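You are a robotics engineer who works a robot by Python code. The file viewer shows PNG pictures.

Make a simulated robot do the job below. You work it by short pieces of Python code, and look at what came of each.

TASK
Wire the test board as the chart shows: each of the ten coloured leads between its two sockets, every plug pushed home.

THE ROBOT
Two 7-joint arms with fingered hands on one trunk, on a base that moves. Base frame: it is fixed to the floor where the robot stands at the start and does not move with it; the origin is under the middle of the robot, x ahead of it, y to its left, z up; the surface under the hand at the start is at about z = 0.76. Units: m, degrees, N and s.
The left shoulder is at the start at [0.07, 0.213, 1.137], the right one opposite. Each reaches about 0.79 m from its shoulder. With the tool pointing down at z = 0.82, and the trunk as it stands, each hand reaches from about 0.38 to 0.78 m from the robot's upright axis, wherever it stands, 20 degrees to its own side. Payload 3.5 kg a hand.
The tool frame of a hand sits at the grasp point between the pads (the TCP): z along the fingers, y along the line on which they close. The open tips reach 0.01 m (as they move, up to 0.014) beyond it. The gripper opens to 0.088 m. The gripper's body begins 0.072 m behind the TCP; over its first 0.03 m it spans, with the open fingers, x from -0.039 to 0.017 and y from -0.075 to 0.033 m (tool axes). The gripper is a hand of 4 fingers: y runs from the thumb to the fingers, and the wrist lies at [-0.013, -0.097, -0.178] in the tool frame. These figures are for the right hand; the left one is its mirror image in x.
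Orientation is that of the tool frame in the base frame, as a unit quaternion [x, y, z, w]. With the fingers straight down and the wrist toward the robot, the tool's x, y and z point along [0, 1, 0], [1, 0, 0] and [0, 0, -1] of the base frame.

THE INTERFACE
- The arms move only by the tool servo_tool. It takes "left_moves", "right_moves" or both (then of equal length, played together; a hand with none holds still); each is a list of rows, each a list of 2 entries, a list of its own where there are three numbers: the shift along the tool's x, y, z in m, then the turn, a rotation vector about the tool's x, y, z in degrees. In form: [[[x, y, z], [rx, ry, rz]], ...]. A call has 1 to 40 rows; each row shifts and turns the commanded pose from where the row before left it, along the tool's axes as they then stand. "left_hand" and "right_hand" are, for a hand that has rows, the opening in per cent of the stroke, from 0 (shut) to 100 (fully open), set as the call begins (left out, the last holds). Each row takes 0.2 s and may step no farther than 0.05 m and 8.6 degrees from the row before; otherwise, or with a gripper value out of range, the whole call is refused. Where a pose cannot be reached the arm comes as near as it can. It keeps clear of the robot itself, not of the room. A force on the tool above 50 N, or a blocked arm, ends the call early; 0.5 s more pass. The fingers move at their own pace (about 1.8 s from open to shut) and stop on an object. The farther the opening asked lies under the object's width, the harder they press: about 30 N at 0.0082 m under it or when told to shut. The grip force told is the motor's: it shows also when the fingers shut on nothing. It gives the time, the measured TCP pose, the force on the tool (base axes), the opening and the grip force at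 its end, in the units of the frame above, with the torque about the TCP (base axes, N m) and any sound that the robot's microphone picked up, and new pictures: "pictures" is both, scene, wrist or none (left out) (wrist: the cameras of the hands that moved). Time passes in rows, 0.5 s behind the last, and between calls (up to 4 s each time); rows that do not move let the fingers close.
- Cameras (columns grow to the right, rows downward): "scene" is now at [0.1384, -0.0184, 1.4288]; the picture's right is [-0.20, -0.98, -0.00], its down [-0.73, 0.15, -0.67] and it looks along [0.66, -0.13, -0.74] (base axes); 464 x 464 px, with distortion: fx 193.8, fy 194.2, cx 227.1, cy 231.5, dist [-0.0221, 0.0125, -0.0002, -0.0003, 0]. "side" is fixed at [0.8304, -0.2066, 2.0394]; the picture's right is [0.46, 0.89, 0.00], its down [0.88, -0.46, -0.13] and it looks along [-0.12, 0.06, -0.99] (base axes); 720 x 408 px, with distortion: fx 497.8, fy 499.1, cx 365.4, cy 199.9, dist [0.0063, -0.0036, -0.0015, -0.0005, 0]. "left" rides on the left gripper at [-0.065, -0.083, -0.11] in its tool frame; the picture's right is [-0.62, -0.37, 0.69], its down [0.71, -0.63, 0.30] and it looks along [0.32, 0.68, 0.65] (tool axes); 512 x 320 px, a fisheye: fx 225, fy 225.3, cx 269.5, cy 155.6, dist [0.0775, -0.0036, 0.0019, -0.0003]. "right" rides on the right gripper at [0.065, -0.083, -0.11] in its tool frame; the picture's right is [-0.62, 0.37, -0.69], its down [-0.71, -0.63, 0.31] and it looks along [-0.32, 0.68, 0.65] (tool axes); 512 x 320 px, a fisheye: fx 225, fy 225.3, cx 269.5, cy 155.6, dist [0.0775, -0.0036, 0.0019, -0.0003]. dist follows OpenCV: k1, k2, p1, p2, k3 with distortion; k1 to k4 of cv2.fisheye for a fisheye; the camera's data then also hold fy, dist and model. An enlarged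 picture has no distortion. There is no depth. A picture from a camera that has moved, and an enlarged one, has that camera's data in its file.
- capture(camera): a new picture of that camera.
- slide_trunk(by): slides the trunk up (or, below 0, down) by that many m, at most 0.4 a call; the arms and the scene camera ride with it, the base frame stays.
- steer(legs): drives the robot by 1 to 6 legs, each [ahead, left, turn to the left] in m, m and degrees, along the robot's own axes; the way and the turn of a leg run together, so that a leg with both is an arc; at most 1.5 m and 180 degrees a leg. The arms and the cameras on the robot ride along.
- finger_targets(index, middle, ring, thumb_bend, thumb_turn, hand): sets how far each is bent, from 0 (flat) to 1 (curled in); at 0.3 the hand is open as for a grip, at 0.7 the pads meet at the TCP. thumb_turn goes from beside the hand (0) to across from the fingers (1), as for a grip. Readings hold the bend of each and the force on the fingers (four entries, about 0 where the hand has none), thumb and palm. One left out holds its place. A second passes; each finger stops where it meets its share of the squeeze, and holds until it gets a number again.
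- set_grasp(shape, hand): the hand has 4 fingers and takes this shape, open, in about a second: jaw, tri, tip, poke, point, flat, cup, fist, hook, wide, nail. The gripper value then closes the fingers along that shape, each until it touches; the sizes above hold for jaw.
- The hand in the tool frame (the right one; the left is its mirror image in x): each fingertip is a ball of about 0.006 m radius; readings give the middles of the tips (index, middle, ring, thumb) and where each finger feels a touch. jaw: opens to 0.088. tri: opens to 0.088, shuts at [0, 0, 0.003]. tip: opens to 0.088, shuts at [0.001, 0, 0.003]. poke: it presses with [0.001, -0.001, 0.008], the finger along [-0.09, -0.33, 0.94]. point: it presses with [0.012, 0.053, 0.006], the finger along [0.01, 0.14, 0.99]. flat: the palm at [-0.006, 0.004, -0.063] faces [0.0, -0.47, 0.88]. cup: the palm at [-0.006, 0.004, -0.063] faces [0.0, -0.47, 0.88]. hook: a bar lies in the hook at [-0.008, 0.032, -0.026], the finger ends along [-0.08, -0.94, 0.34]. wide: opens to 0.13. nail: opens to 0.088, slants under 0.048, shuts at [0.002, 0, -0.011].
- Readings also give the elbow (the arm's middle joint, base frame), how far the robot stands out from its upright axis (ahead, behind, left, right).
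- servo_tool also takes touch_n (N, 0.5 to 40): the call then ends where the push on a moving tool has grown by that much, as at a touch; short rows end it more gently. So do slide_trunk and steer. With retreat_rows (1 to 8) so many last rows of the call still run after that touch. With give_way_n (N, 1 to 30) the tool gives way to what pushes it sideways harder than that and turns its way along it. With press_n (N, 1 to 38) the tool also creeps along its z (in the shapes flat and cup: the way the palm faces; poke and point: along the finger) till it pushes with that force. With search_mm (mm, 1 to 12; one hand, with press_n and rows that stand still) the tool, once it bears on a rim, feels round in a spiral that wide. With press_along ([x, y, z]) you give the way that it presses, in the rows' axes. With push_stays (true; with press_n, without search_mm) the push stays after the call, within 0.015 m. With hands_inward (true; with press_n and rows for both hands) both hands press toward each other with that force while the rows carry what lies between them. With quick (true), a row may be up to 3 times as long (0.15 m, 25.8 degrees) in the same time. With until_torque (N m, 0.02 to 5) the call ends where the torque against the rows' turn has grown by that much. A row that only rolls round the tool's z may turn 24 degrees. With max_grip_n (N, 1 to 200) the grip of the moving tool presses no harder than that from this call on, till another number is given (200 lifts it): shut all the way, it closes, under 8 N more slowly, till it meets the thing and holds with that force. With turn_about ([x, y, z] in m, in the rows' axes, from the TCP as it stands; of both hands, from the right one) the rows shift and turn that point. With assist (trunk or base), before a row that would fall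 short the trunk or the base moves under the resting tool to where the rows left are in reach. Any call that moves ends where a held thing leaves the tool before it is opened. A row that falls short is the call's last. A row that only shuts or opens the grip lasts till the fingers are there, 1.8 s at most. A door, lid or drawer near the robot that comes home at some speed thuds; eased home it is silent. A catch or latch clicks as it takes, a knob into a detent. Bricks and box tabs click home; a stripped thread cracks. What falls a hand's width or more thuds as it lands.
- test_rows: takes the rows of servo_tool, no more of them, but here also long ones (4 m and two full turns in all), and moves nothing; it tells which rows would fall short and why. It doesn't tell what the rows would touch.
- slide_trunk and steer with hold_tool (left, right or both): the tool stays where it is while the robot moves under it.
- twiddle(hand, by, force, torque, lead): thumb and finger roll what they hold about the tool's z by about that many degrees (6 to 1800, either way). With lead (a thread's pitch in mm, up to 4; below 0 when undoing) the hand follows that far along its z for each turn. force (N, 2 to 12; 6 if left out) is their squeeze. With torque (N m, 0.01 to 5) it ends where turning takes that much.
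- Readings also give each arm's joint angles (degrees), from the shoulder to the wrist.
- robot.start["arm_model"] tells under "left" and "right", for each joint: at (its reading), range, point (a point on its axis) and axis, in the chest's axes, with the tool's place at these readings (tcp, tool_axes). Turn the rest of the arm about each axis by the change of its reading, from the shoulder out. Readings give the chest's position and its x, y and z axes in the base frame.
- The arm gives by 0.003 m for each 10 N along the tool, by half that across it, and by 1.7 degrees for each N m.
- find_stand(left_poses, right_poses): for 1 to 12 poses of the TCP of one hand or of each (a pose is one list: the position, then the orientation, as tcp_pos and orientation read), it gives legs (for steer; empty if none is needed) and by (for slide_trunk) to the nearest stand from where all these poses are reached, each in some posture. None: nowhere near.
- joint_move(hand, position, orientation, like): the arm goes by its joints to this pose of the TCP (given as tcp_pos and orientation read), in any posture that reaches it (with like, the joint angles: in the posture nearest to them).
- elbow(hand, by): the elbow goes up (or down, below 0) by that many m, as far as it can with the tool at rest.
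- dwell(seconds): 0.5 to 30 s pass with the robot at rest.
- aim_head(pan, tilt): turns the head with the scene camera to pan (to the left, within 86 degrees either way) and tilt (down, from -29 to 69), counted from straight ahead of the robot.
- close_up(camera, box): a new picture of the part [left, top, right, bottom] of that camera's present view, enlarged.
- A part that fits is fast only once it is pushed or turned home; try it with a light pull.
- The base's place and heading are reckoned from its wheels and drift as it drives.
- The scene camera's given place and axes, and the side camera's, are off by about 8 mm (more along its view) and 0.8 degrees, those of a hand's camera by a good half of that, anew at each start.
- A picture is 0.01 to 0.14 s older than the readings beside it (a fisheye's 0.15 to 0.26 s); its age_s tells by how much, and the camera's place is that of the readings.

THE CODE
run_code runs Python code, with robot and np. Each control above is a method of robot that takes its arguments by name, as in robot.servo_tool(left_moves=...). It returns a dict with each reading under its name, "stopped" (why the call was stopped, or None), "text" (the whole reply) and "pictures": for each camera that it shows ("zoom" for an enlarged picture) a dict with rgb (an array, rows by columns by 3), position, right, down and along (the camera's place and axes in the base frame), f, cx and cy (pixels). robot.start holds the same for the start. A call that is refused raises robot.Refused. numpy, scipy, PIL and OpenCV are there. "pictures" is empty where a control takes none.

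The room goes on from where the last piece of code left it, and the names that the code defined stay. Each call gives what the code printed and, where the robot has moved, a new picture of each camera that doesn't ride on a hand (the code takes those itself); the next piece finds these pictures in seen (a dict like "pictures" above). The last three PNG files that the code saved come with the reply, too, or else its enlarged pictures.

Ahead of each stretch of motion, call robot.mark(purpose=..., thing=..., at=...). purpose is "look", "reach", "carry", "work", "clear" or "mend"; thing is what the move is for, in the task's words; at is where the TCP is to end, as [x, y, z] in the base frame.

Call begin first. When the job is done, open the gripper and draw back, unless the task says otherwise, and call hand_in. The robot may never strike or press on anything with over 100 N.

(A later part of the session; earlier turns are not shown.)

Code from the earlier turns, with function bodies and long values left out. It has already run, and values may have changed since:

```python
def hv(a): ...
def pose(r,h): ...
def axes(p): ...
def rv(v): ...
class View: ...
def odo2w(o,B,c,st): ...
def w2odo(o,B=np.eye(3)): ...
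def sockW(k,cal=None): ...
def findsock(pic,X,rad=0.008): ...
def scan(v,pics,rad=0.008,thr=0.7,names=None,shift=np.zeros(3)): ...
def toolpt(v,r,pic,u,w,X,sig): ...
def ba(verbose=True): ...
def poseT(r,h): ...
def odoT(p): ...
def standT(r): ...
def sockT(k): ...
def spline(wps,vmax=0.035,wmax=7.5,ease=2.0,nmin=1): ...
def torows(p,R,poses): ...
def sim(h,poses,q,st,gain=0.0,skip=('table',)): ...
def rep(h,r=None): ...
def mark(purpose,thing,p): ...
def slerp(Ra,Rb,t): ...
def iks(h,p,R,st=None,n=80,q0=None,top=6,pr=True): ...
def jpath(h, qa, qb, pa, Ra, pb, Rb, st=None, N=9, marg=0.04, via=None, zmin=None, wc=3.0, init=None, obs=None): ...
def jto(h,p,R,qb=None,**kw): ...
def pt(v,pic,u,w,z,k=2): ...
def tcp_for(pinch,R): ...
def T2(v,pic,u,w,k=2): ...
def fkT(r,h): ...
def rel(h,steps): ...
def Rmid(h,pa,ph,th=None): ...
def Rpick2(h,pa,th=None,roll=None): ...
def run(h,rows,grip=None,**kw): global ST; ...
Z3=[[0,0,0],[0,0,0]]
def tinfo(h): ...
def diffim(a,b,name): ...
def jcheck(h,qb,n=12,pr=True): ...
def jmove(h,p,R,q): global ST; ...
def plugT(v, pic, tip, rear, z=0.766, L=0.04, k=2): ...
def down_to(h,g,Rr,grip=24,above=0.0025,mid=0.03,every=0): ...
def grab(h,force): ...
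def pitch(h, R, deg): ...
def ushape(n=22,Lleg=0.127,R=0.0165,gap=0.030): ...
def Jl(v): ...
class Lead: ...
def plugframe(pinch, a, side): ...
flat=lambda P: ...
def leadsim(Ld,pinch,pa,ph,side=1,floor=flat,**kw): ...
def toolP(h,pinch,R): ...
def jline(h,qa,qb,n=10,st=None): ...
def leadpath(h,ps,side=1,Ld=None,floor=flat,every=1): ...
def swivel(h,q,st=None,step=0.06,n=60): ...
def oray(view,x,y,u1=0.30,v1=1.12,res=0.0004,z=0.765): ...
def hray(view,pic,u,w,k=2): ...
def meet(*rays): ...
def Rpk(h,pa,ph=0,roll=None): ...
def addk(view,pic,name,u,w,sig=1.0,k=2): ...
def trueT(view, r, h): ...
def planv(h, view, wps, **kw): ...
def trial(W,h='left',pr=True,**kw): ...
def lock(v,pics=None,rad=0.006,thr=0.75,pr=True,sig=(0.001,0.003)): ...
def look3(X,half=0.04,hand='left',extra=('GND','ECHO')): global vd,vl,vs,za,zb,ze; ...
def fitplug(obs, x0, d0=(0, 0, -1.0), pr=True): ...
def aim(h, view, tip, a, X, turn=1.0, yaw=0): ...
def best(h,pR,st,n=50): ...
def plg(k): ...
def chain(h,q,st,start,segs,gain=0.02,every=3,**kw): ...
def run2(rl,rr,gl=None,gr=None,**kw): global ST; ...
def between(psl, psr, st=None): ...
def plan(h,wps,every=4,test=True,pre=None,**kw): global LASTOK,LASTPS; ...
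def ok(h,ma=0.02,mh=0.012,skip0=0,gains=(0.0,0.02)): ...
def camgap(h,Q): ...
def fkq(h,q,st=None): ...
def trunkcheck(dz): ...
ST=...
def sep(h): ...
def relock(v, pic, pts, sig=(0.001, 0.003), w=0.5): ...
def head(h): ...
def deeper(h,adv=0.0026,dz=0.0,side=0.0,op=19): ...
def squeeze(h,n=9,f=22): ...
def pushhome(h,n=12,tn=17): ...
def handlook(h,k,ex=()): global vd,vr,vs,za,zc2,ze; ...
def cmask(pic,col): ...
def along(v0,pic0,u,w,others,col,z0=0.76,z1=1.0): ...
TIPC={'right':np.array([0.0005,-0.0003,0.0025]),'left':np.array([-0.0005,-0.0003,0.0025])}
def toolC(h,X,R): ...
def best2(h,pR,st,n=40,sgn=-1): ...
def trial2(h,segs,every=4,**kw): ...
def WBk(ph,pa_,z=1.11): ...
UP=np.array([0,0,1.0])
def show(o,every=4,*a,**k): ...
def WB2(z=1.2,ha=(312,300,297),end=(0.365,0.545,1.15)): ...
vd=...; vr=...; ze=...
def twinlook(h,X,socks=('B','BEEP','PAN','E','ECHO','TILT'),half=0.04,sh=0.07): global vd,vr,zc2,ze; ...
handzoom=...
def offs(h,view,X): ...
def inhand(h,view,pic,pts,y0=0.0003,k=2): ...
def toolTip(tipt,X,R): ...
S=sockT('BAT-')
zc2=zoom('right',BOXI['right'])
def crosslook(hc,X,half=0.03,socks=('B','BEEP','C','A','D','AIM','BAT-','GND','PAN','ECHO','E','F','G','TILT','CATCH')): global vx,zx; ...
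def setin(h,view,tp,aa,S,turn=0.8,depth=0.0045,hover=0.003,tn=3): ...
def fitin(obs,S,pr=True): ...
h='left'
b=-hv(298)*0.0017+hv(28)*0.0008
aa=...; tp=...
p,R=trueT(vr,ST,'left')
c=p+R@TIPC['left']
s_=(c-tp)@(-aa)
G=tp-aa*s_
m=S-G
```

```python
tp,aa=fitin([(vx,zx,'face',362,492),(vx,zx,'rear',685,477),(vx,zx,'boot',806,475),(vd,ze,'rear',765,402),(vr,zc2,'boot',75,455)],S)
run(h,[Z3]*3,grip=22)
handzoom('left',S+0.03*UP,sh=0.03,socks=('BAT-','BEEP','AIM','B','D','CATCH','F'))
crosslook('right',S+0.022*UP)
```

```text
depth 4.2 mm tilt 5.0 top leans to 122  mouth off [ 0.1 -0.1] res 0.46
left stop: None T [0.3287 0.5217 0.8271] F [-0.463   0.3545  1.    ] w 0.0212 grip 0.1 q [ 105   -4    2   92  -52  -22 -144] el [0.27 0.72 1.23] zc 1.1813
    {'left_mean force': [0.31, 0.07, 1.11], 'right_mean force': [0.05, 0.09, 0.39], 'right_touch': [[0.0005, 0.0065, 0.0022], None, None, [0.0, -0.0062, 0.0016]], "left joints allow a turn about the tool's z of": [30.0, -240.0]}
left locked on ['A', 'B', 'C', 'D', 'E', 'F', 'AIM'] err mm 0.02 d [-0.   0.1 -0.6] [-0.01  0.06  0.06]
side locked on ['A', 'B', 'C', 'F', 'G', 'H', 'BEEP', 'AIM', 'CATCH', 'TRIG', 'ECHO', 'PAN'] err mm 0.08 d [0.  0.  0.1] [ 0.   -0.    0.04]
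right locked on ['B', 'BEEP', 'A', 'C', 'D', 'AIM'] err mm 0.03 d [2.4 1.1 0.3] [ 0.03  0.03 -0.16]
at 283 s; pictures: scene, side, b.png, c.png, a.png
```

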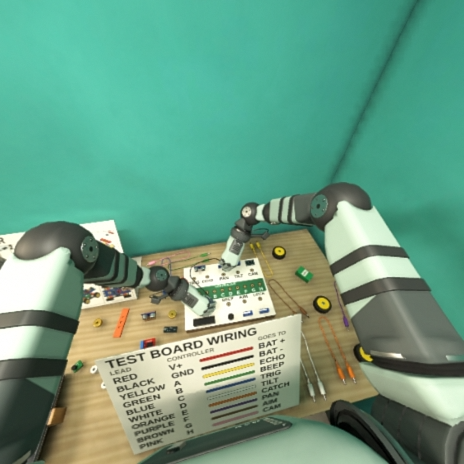

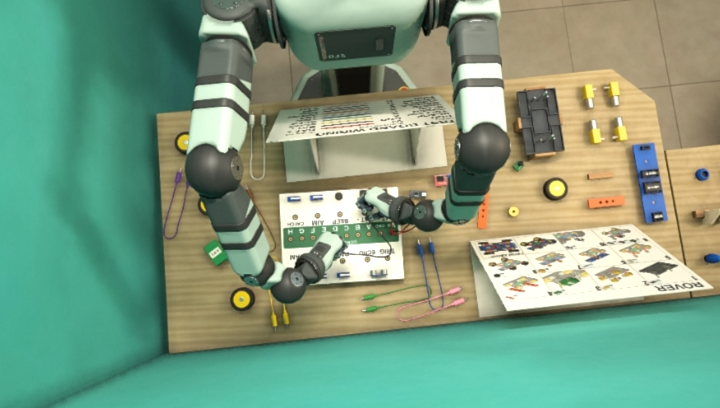

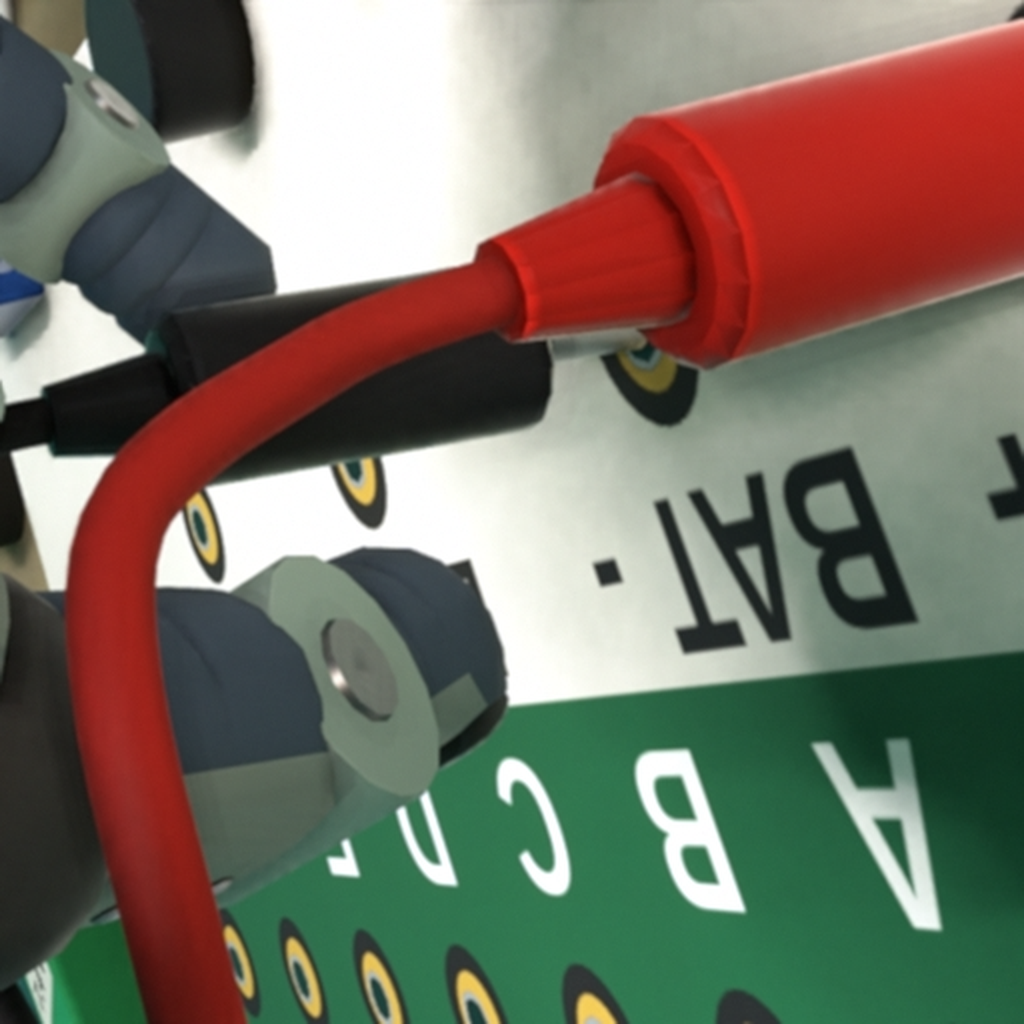

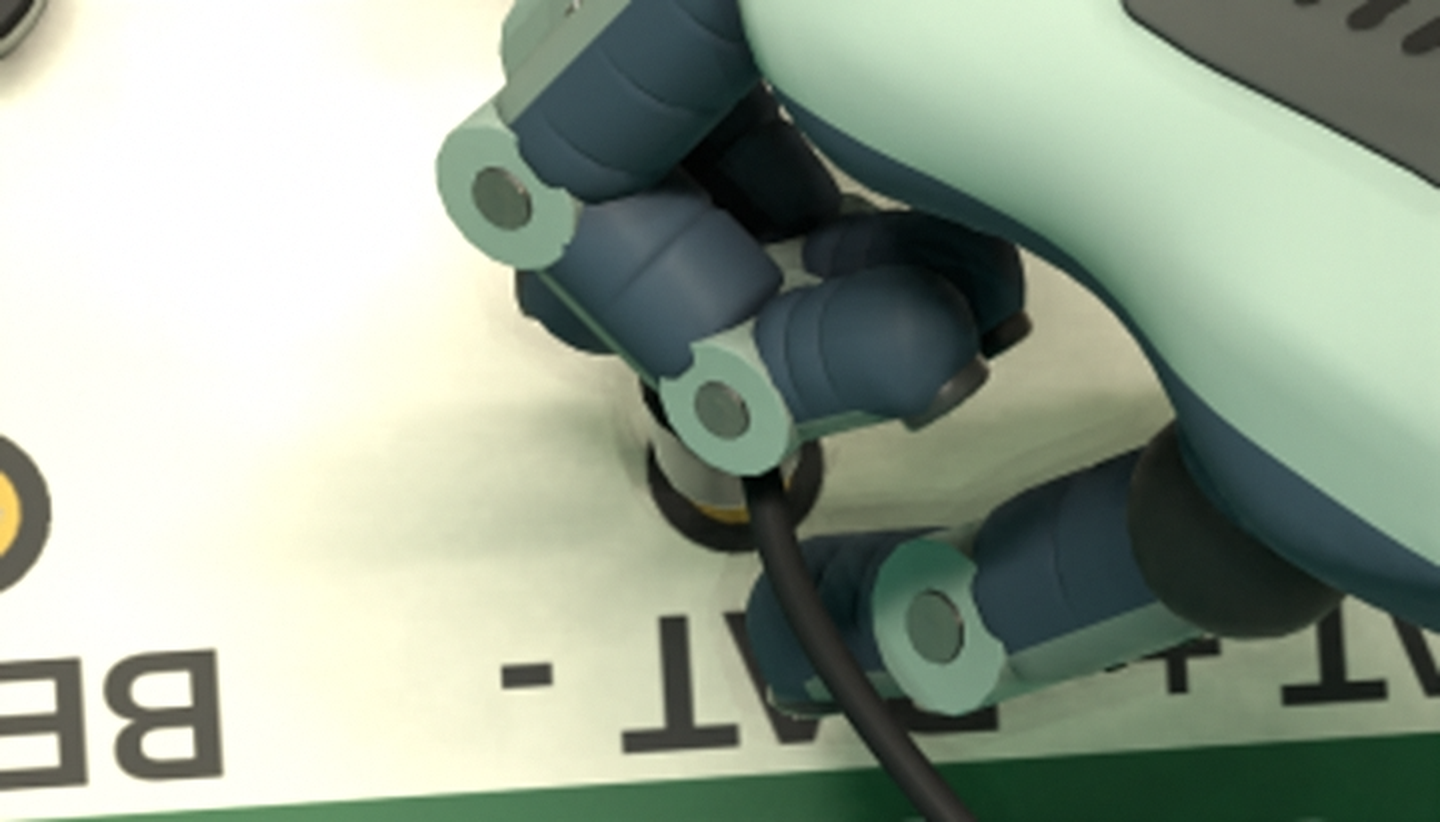

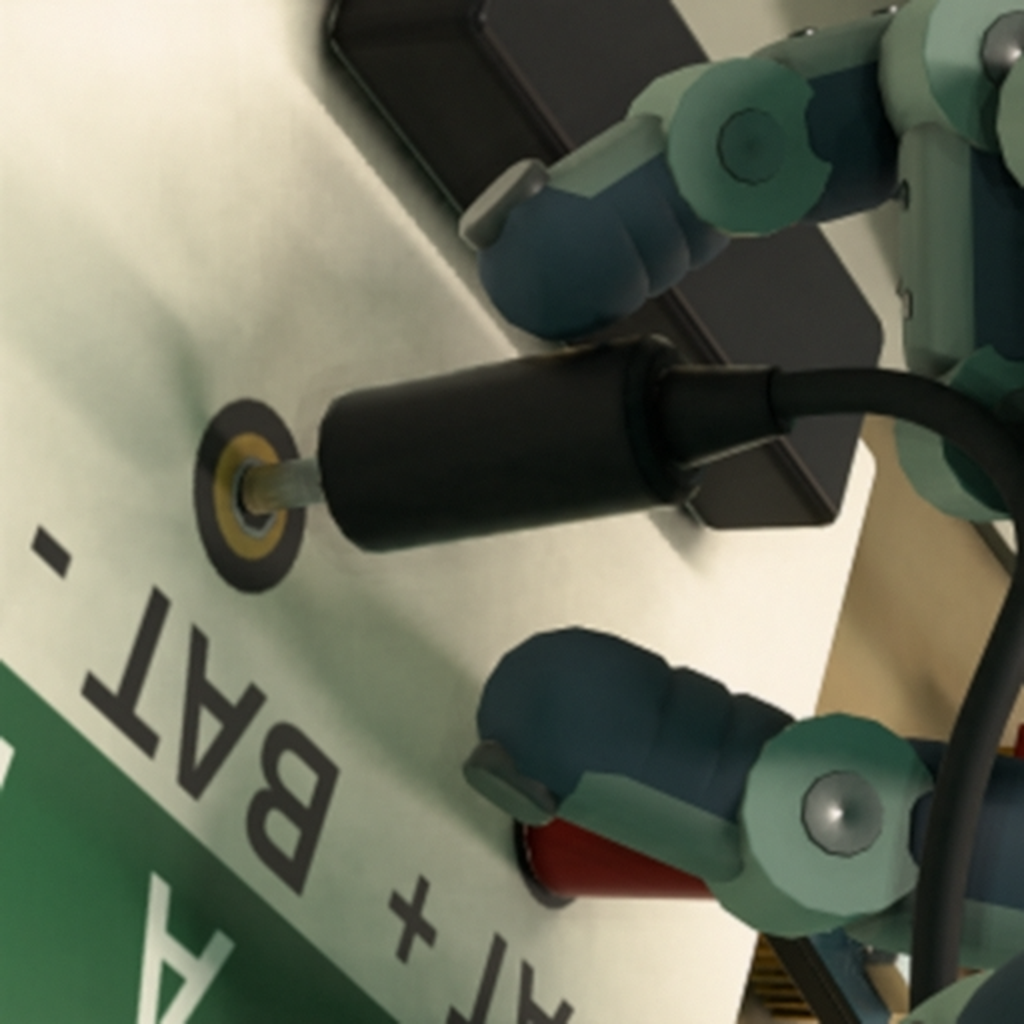

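```python
tp,aa=fitin([(vx,zx,'face',345,472),(vx,zx,'rear',660,418),(vx,zx,'boot',778,400),(vd,ze,'rear',712,398),(vr,zc2,'boot',50,420)],S)
Xb=tp-aa*0.0455; d=offs('left',vr,Xb)
b=-hv(298)*0.0012
mark('reach','black lead plug in BAT-',poseT(ST,h)[0]+b+d[2]*UP)
run(h,rel(h,[(0,0,d[2]*0.3),(b[0]*0.5,b[1]*0.5,d[2]*0.4),(b[0]*0.5,b[1]*0.5,d[2]*0.3)])+[Z3]*3,grip=16)
handzoom('left',S+0.03*UP,sh=0.03,socks=('BAT-','BEEP','AIM','B','D','CATCH','F'))
crosslook('right',S+0.022*UP)
```

```text
depth 4.3 mm tilt 6.7 top leans to -160  mouth off [ 0.2 -0.4] res 1.81
tipcentre [0.3296 0.5209 0.8244] off fwd -2.7 left -5.2 up 14.1
left stop: None T [0.3261 0.525  0.8396] F [ 1.1313 -0.4125  0.5   ] w 0.0149 grip 0.1 q [ 107   -4    2   94  -52  -22 -144] el [0.27 0.73 1.24] zc 1.1813
    {'left_mean force': [0.07, 0.04, 0.06], 'right_mean force': [0.11, -0.22, 0.1], 'right_touch': [[0.0009, 0.0063, 0.0028], None, None, [0.0005, -0.0064, 0.0018]], "left joints allow a turn about the tool's z of": [30.0, -230.0]}
left locked on ['A', 'B', 'C', 'E', 'F', 'G', 'H'] err mm 0.04 d [-0.4 -0.4 -0. ] [-0.06  0.04 -0.03]
side locked on ['GND', 'A', 'B', 'C', 'F', 'G', 'H', 'BEEP', 'AIM', 'CATCH', 'TRIG', 'ECHO', 'PAN'] err mm 0.05 d [0.  0.  0.3] [ 0.   -0.01  0.02]
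right locked on ['A', 'B', 'BEEP', 'C', 'D', 'AIM'] err mm 0.03 d [2.4 1.  0.3] [ 0.04  0.03 -0.15]
at 285 s; pictures: scene, side, b.png, c.png, a.png
```

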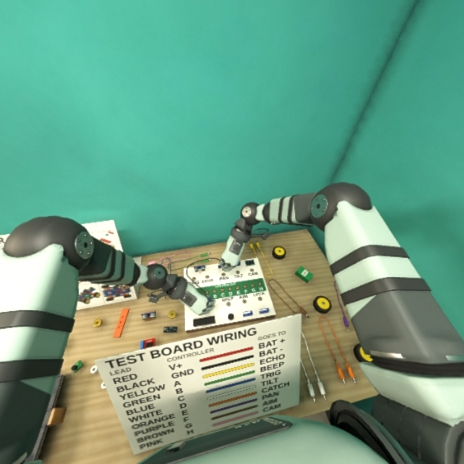

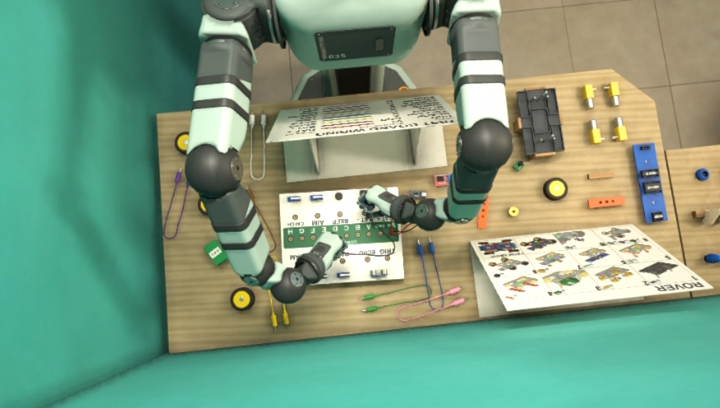

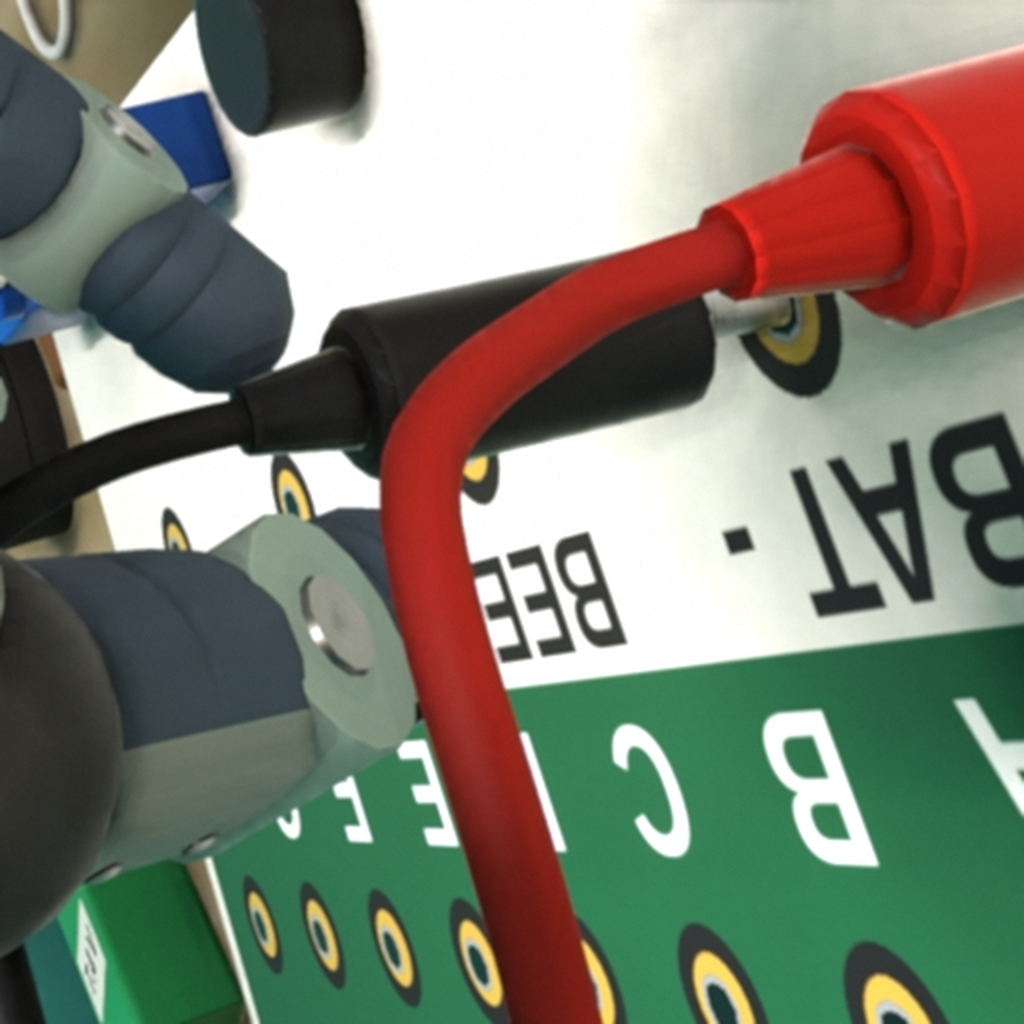

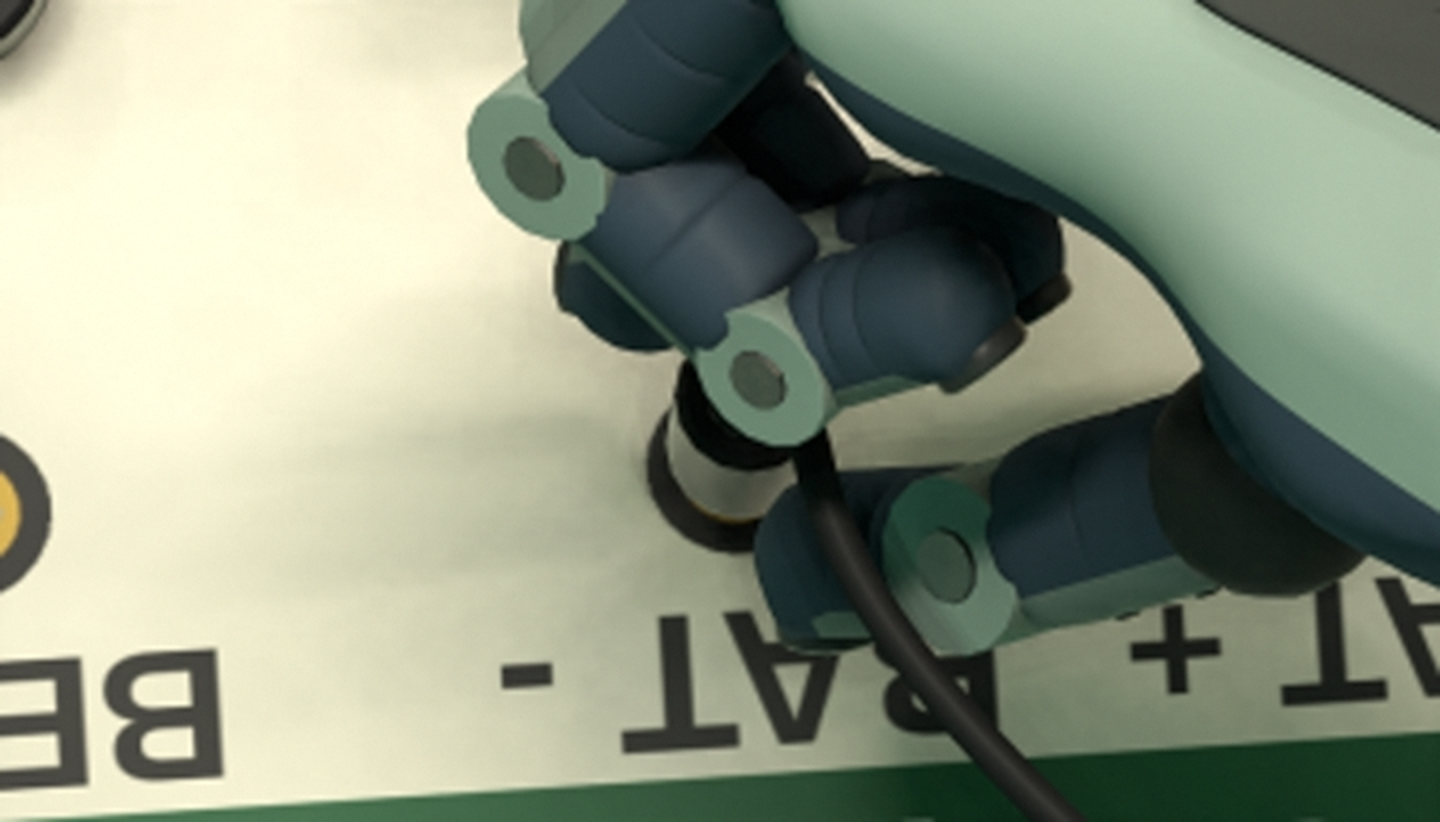

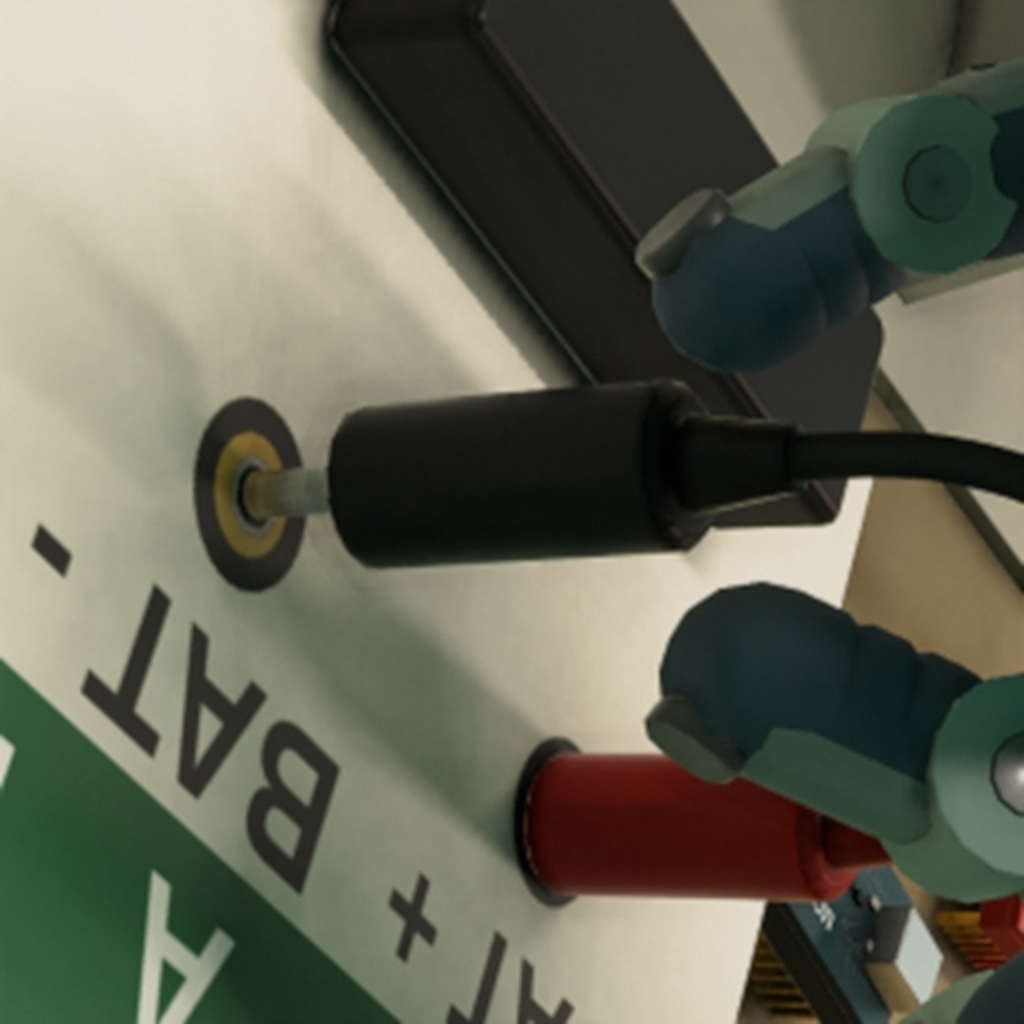

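```python
tp,aa=fitin([(vx,zx,'face',356,487),(vx,zx,'rear',678,465),(vx,zx,'boot',797,458),(vd,ze,'rear',748,396),(vr,zc2,'boot',243,421),(vr,zc2,'rear',358,398)],S)
Xb=tp-aa*0.0450; print((Xb-S)*1000); d=offs('left',vr,Xb)
print((pt(vd,ze,642,276,Xb[2])+pt(vd,ze,828,560,Xb[2]))/2)
```

```text
depth 3.9 mm tilt 3.9 top leans to 146  mouth off [ 0.2 -0.2] res 0.51
[-2.1699  1.3769 40.9591]
tipcentre [0.3267 0.5236 0.8375] off fwd -0.9 left -0.4 up 1.0
[0.3288 0.5228 0.8385]
at 285 s; pictures: none, as the robot has not moved
```

```python
mark('work','black lead plug into BAT-',poseT(ST,h)[0]-0.014*UP)
run(h,rel(h,[(0,0,0.0006)])+[Z3]*3,grip=5,max_grip_n=16); tinfo(h)
f_=hv(310)*0.0015
run(h,rel(h,[(f_[0]*0.3,f_[1]*0.3,-0.0015)]*3+[(0,0,-0.0015)]*9),touch_n=16); tinfo(h); print('heard',ST.get('heard'))
handzoom('left',S+0.03*UP,sh=0.03,socks=('BAT-','BEEP','AIM','B','D','CATCH','F'))
crosslook('right',S+0.022*UP)
```

```text
left stop: None T [0.3266 0.5242 0.84  ] F [-0.7613  0.0212  1.5   ] w 0.0073 grip 6.0 q [ 107   -4    2   94  -52  -22 -144] el [0.27 0.73 1.24] zc 1.1813
    {'left_mean force': [-0.41, -0.42, 0.77], 'left_touch': [[-0.0026, 0.0016, 0.0018], None, None, [-0.0015, -0.0027, 0.0012]], 'right_mean force': [-0.21, 0.17, -0.19], 'right_touch': [[0.0013, 0.0058, 0.0026], None, None, [-0.0006, -0.0064, 0.0015]], "left joints allow a turn about the tool's z of": [30.0, -230.0]}
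  pinch [0.328  0.5222 0.8369] ff [3.5, 0.1, 0.0, 0.0, 3.3, 0.1] tips [-0.0005, 0.0053, 0.0021] [-0.0005, -0.007, 0.0006] touch [[-0.0026, 0.0016, 0.0018], None, None, [-0.0015, -0.0027, 0.0012]] depth [0.003, None, None, 0.0019]
left stop: None T [0.327 0.52  0.822] F [ 1.203 -1.137  2.7  ] w 0.0011 grip 0.6 q [ 104   -4    2   91  -52  -22 -144] el [0.28 0.72 1.23] zc 1.1813
    {'left_touch': [None, None, None, [-0.0032, -0.0054, -0.0041]], 'right_touch': [[0.0012, 0.0062, 0.0025], None, None, [0.0008, -0.0057, 0.0035]], "left joints allow a turn about the tool's z of": [30.0, -250.0]}
  pinch [0.3285 0.5179 0.8189] ff [0.1, 0.0, 0.1, 0.1, 1.3, 0.1] tips [-0.0008, 0.0055, 0.0043] [0.0011, -0.0075, 0.0019] touch [None, None, None, [-0.0032, -0.0054, -0.0041]] depth [None, None, None, -0.0013]
heard None
left locked on ['A', 'B', 'D', 'C', 'E', 'F', 'G'] err mm 0.02 d [-1.  -0.1 -0.1] [-0.1   0.08 -0.01]
side locked on ['GND', 'A', 'B', 'C', 'F', 'G', 'H', 'BEEP', 'AIM', 'CATCH', 'ECHO', 'PAN'] err mm 0.06 d [0.  0.  0.2] [ 0.   -0.01  0.02]
right locked on ['B', 'BEEP', 'A', 'C', 'D', 'AIM'] err mm 0.03 d [2.5 1.  0.2] [ 0.03  0.04 -0.15]
at 289 s; pictures: scene, side, b.png, c.png, a.png
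```

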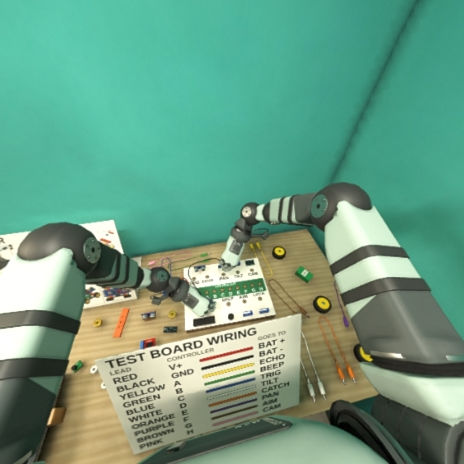

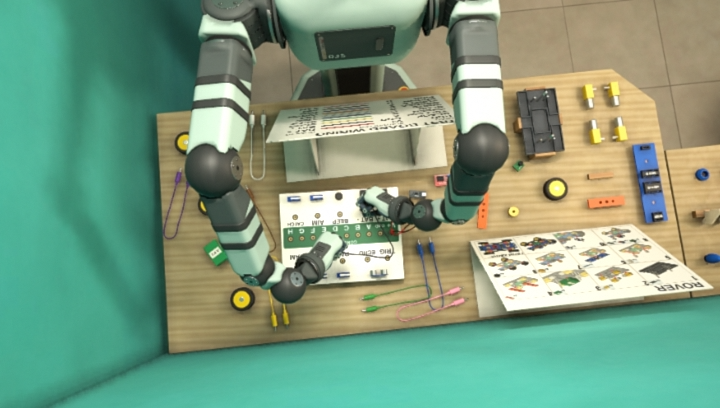

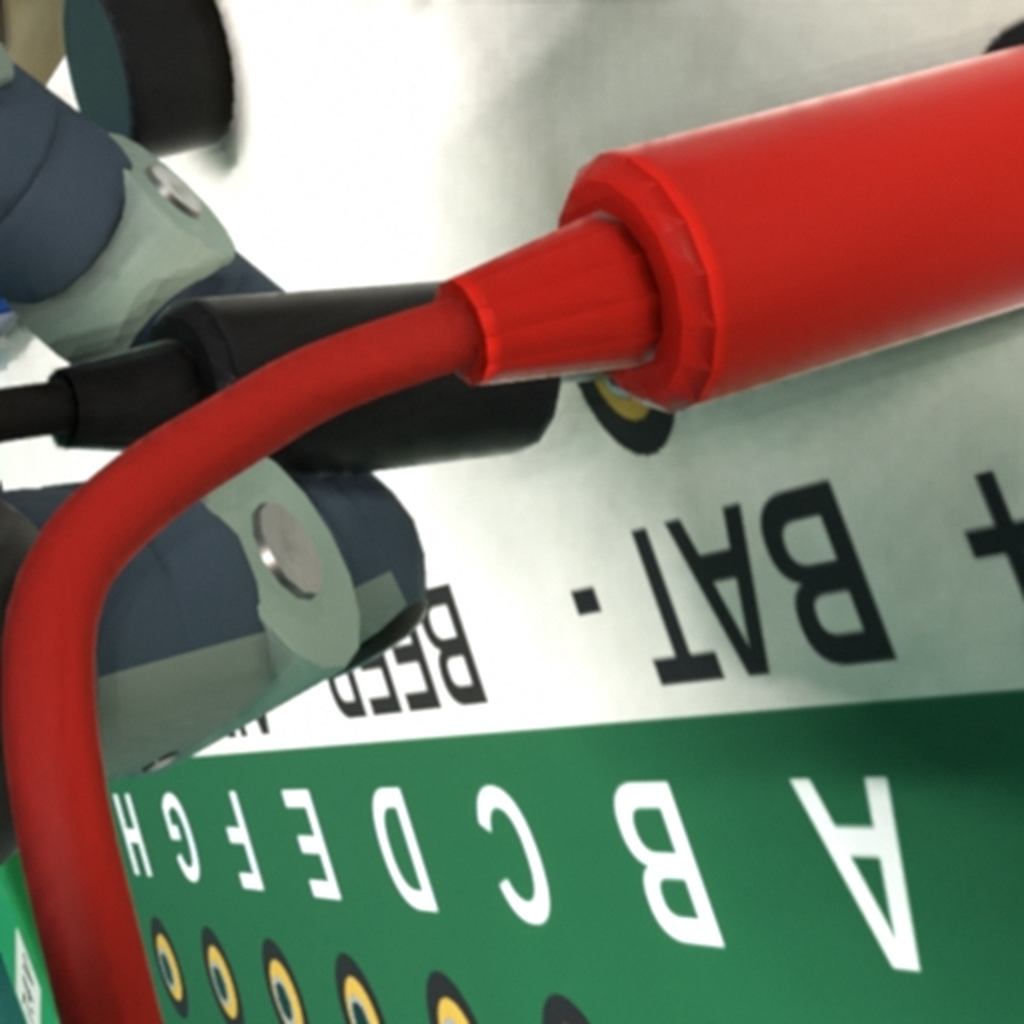

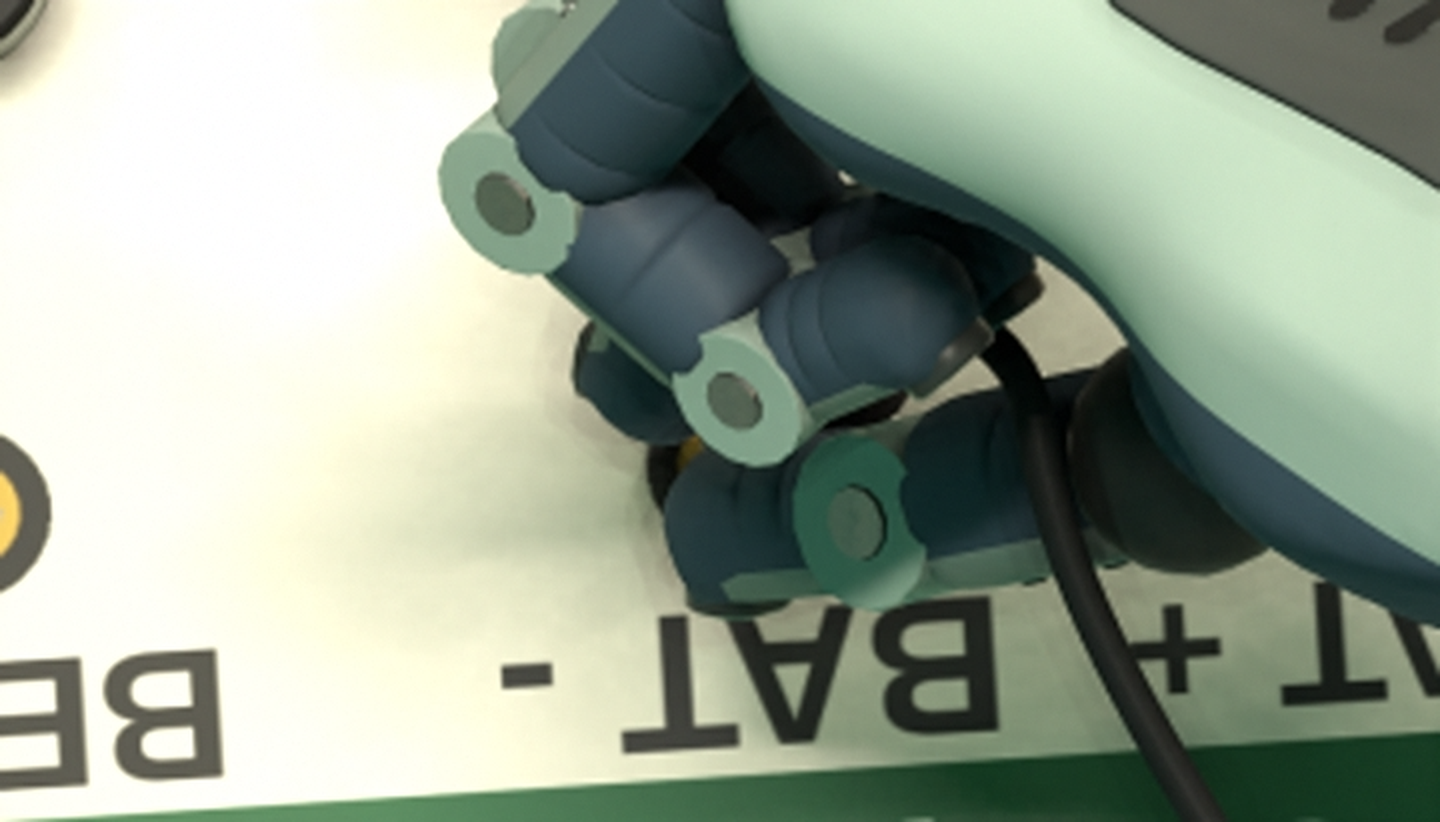

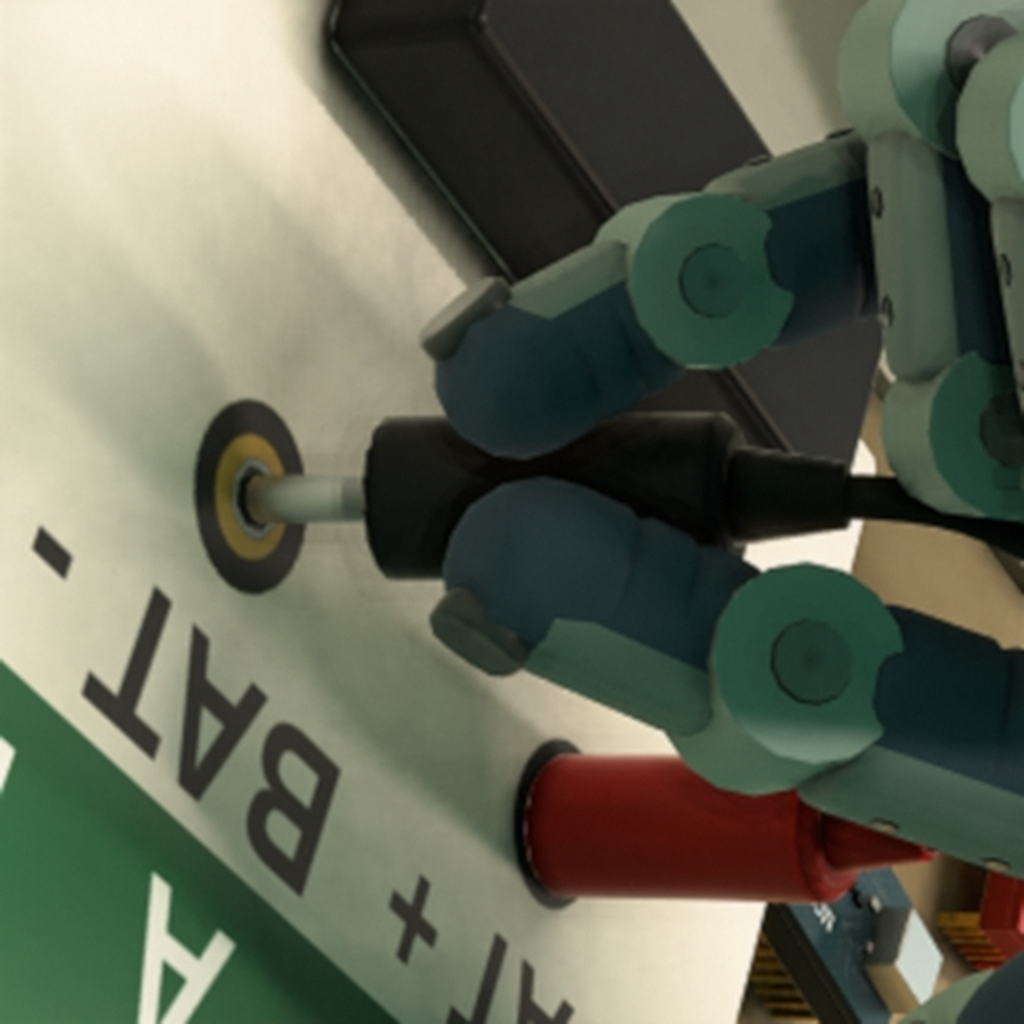

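```python
mark('mend','black lead plug in BAT-',poseT(ST,h)[0]+0.006*UP)
run(h,[Z3]*3+rel(h,[(0,0,0.003),(0,0,0.003)])+[Z3]*2,grip=26); tinfo(h); tinfo('right')
handzoom('left',S+0.03*UP,sh=0.05,socks=('BAT-','BEEP','AIM','B','D','CATCH','F'))
crosslook('right',S+0.03*UP,half=0.05)
```

```text
left stop: None T [0.3271 0.5227 0.828 ] F [-0.4281 -0.277  -0.8   ] w 0.0225 grip 0.1 q [ 105   -4    2   92  -52  -22 -144] el [0.28 0.72 1.23] zc 1.1813
    {'left_mean force': [-0.1, -0.36, 0.39], 'right_mean force': [-0.1, 0.33, 0.04], 'right_touch': [[0.0011, 0.0067, 0.0026], None, None, [0.0005, -0.0055, 0.0034]], "left joints allow a turn about the tool's z of": [30.0, -240.0]}
  pinch [0.3285 0.5206 0.8249] ff [0.0, 0.1, 0.0, 0.0, 0.0, 0.0] tips [0.0005, 0.0181, 0.0038] [-0.0004, -0.018, 0.0024] touch None depth None
  pinch [0.4191 0.4562 0.8849] ff [7.2, 0.0, 0.0, 0.1, 7.2, 0.0] tips [0.0008, 0.0089, 0.0028] [0.0007, -0.0102, 0.003] touch [[0.0011, 0.0067, 0.0026], None, None, [0.0005, -0.0055, 0.0034]] depth [0.0028, None, None, 0.0033]
left locked on ['A', 'B', 'C', 'D', 'E', 'F', 'CATCH'] err mm 0.04 d [-1.3 -2.  -0.6] [-0.04  0.09  0.03]
side locked on ['GND', 'A', 'B', 'C', 'F', 'G', 'H', 'BEEP', 'AIM', 'CATCH', 'ECHO', 'PAN'] err mm 0.06 d [0.  0.  0.2] [ 0.   -0.01  0.02]
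right locked on ['A', 'BEEP', 'B', 'C', 'D', 'AIM', 'BAT-'] err mm 0.04 d [2.4 0.9 0. ] [ 0.08  0.06 -0.17]
at 292 s; pictures: scene, side, b.png, c.png, a.png
```

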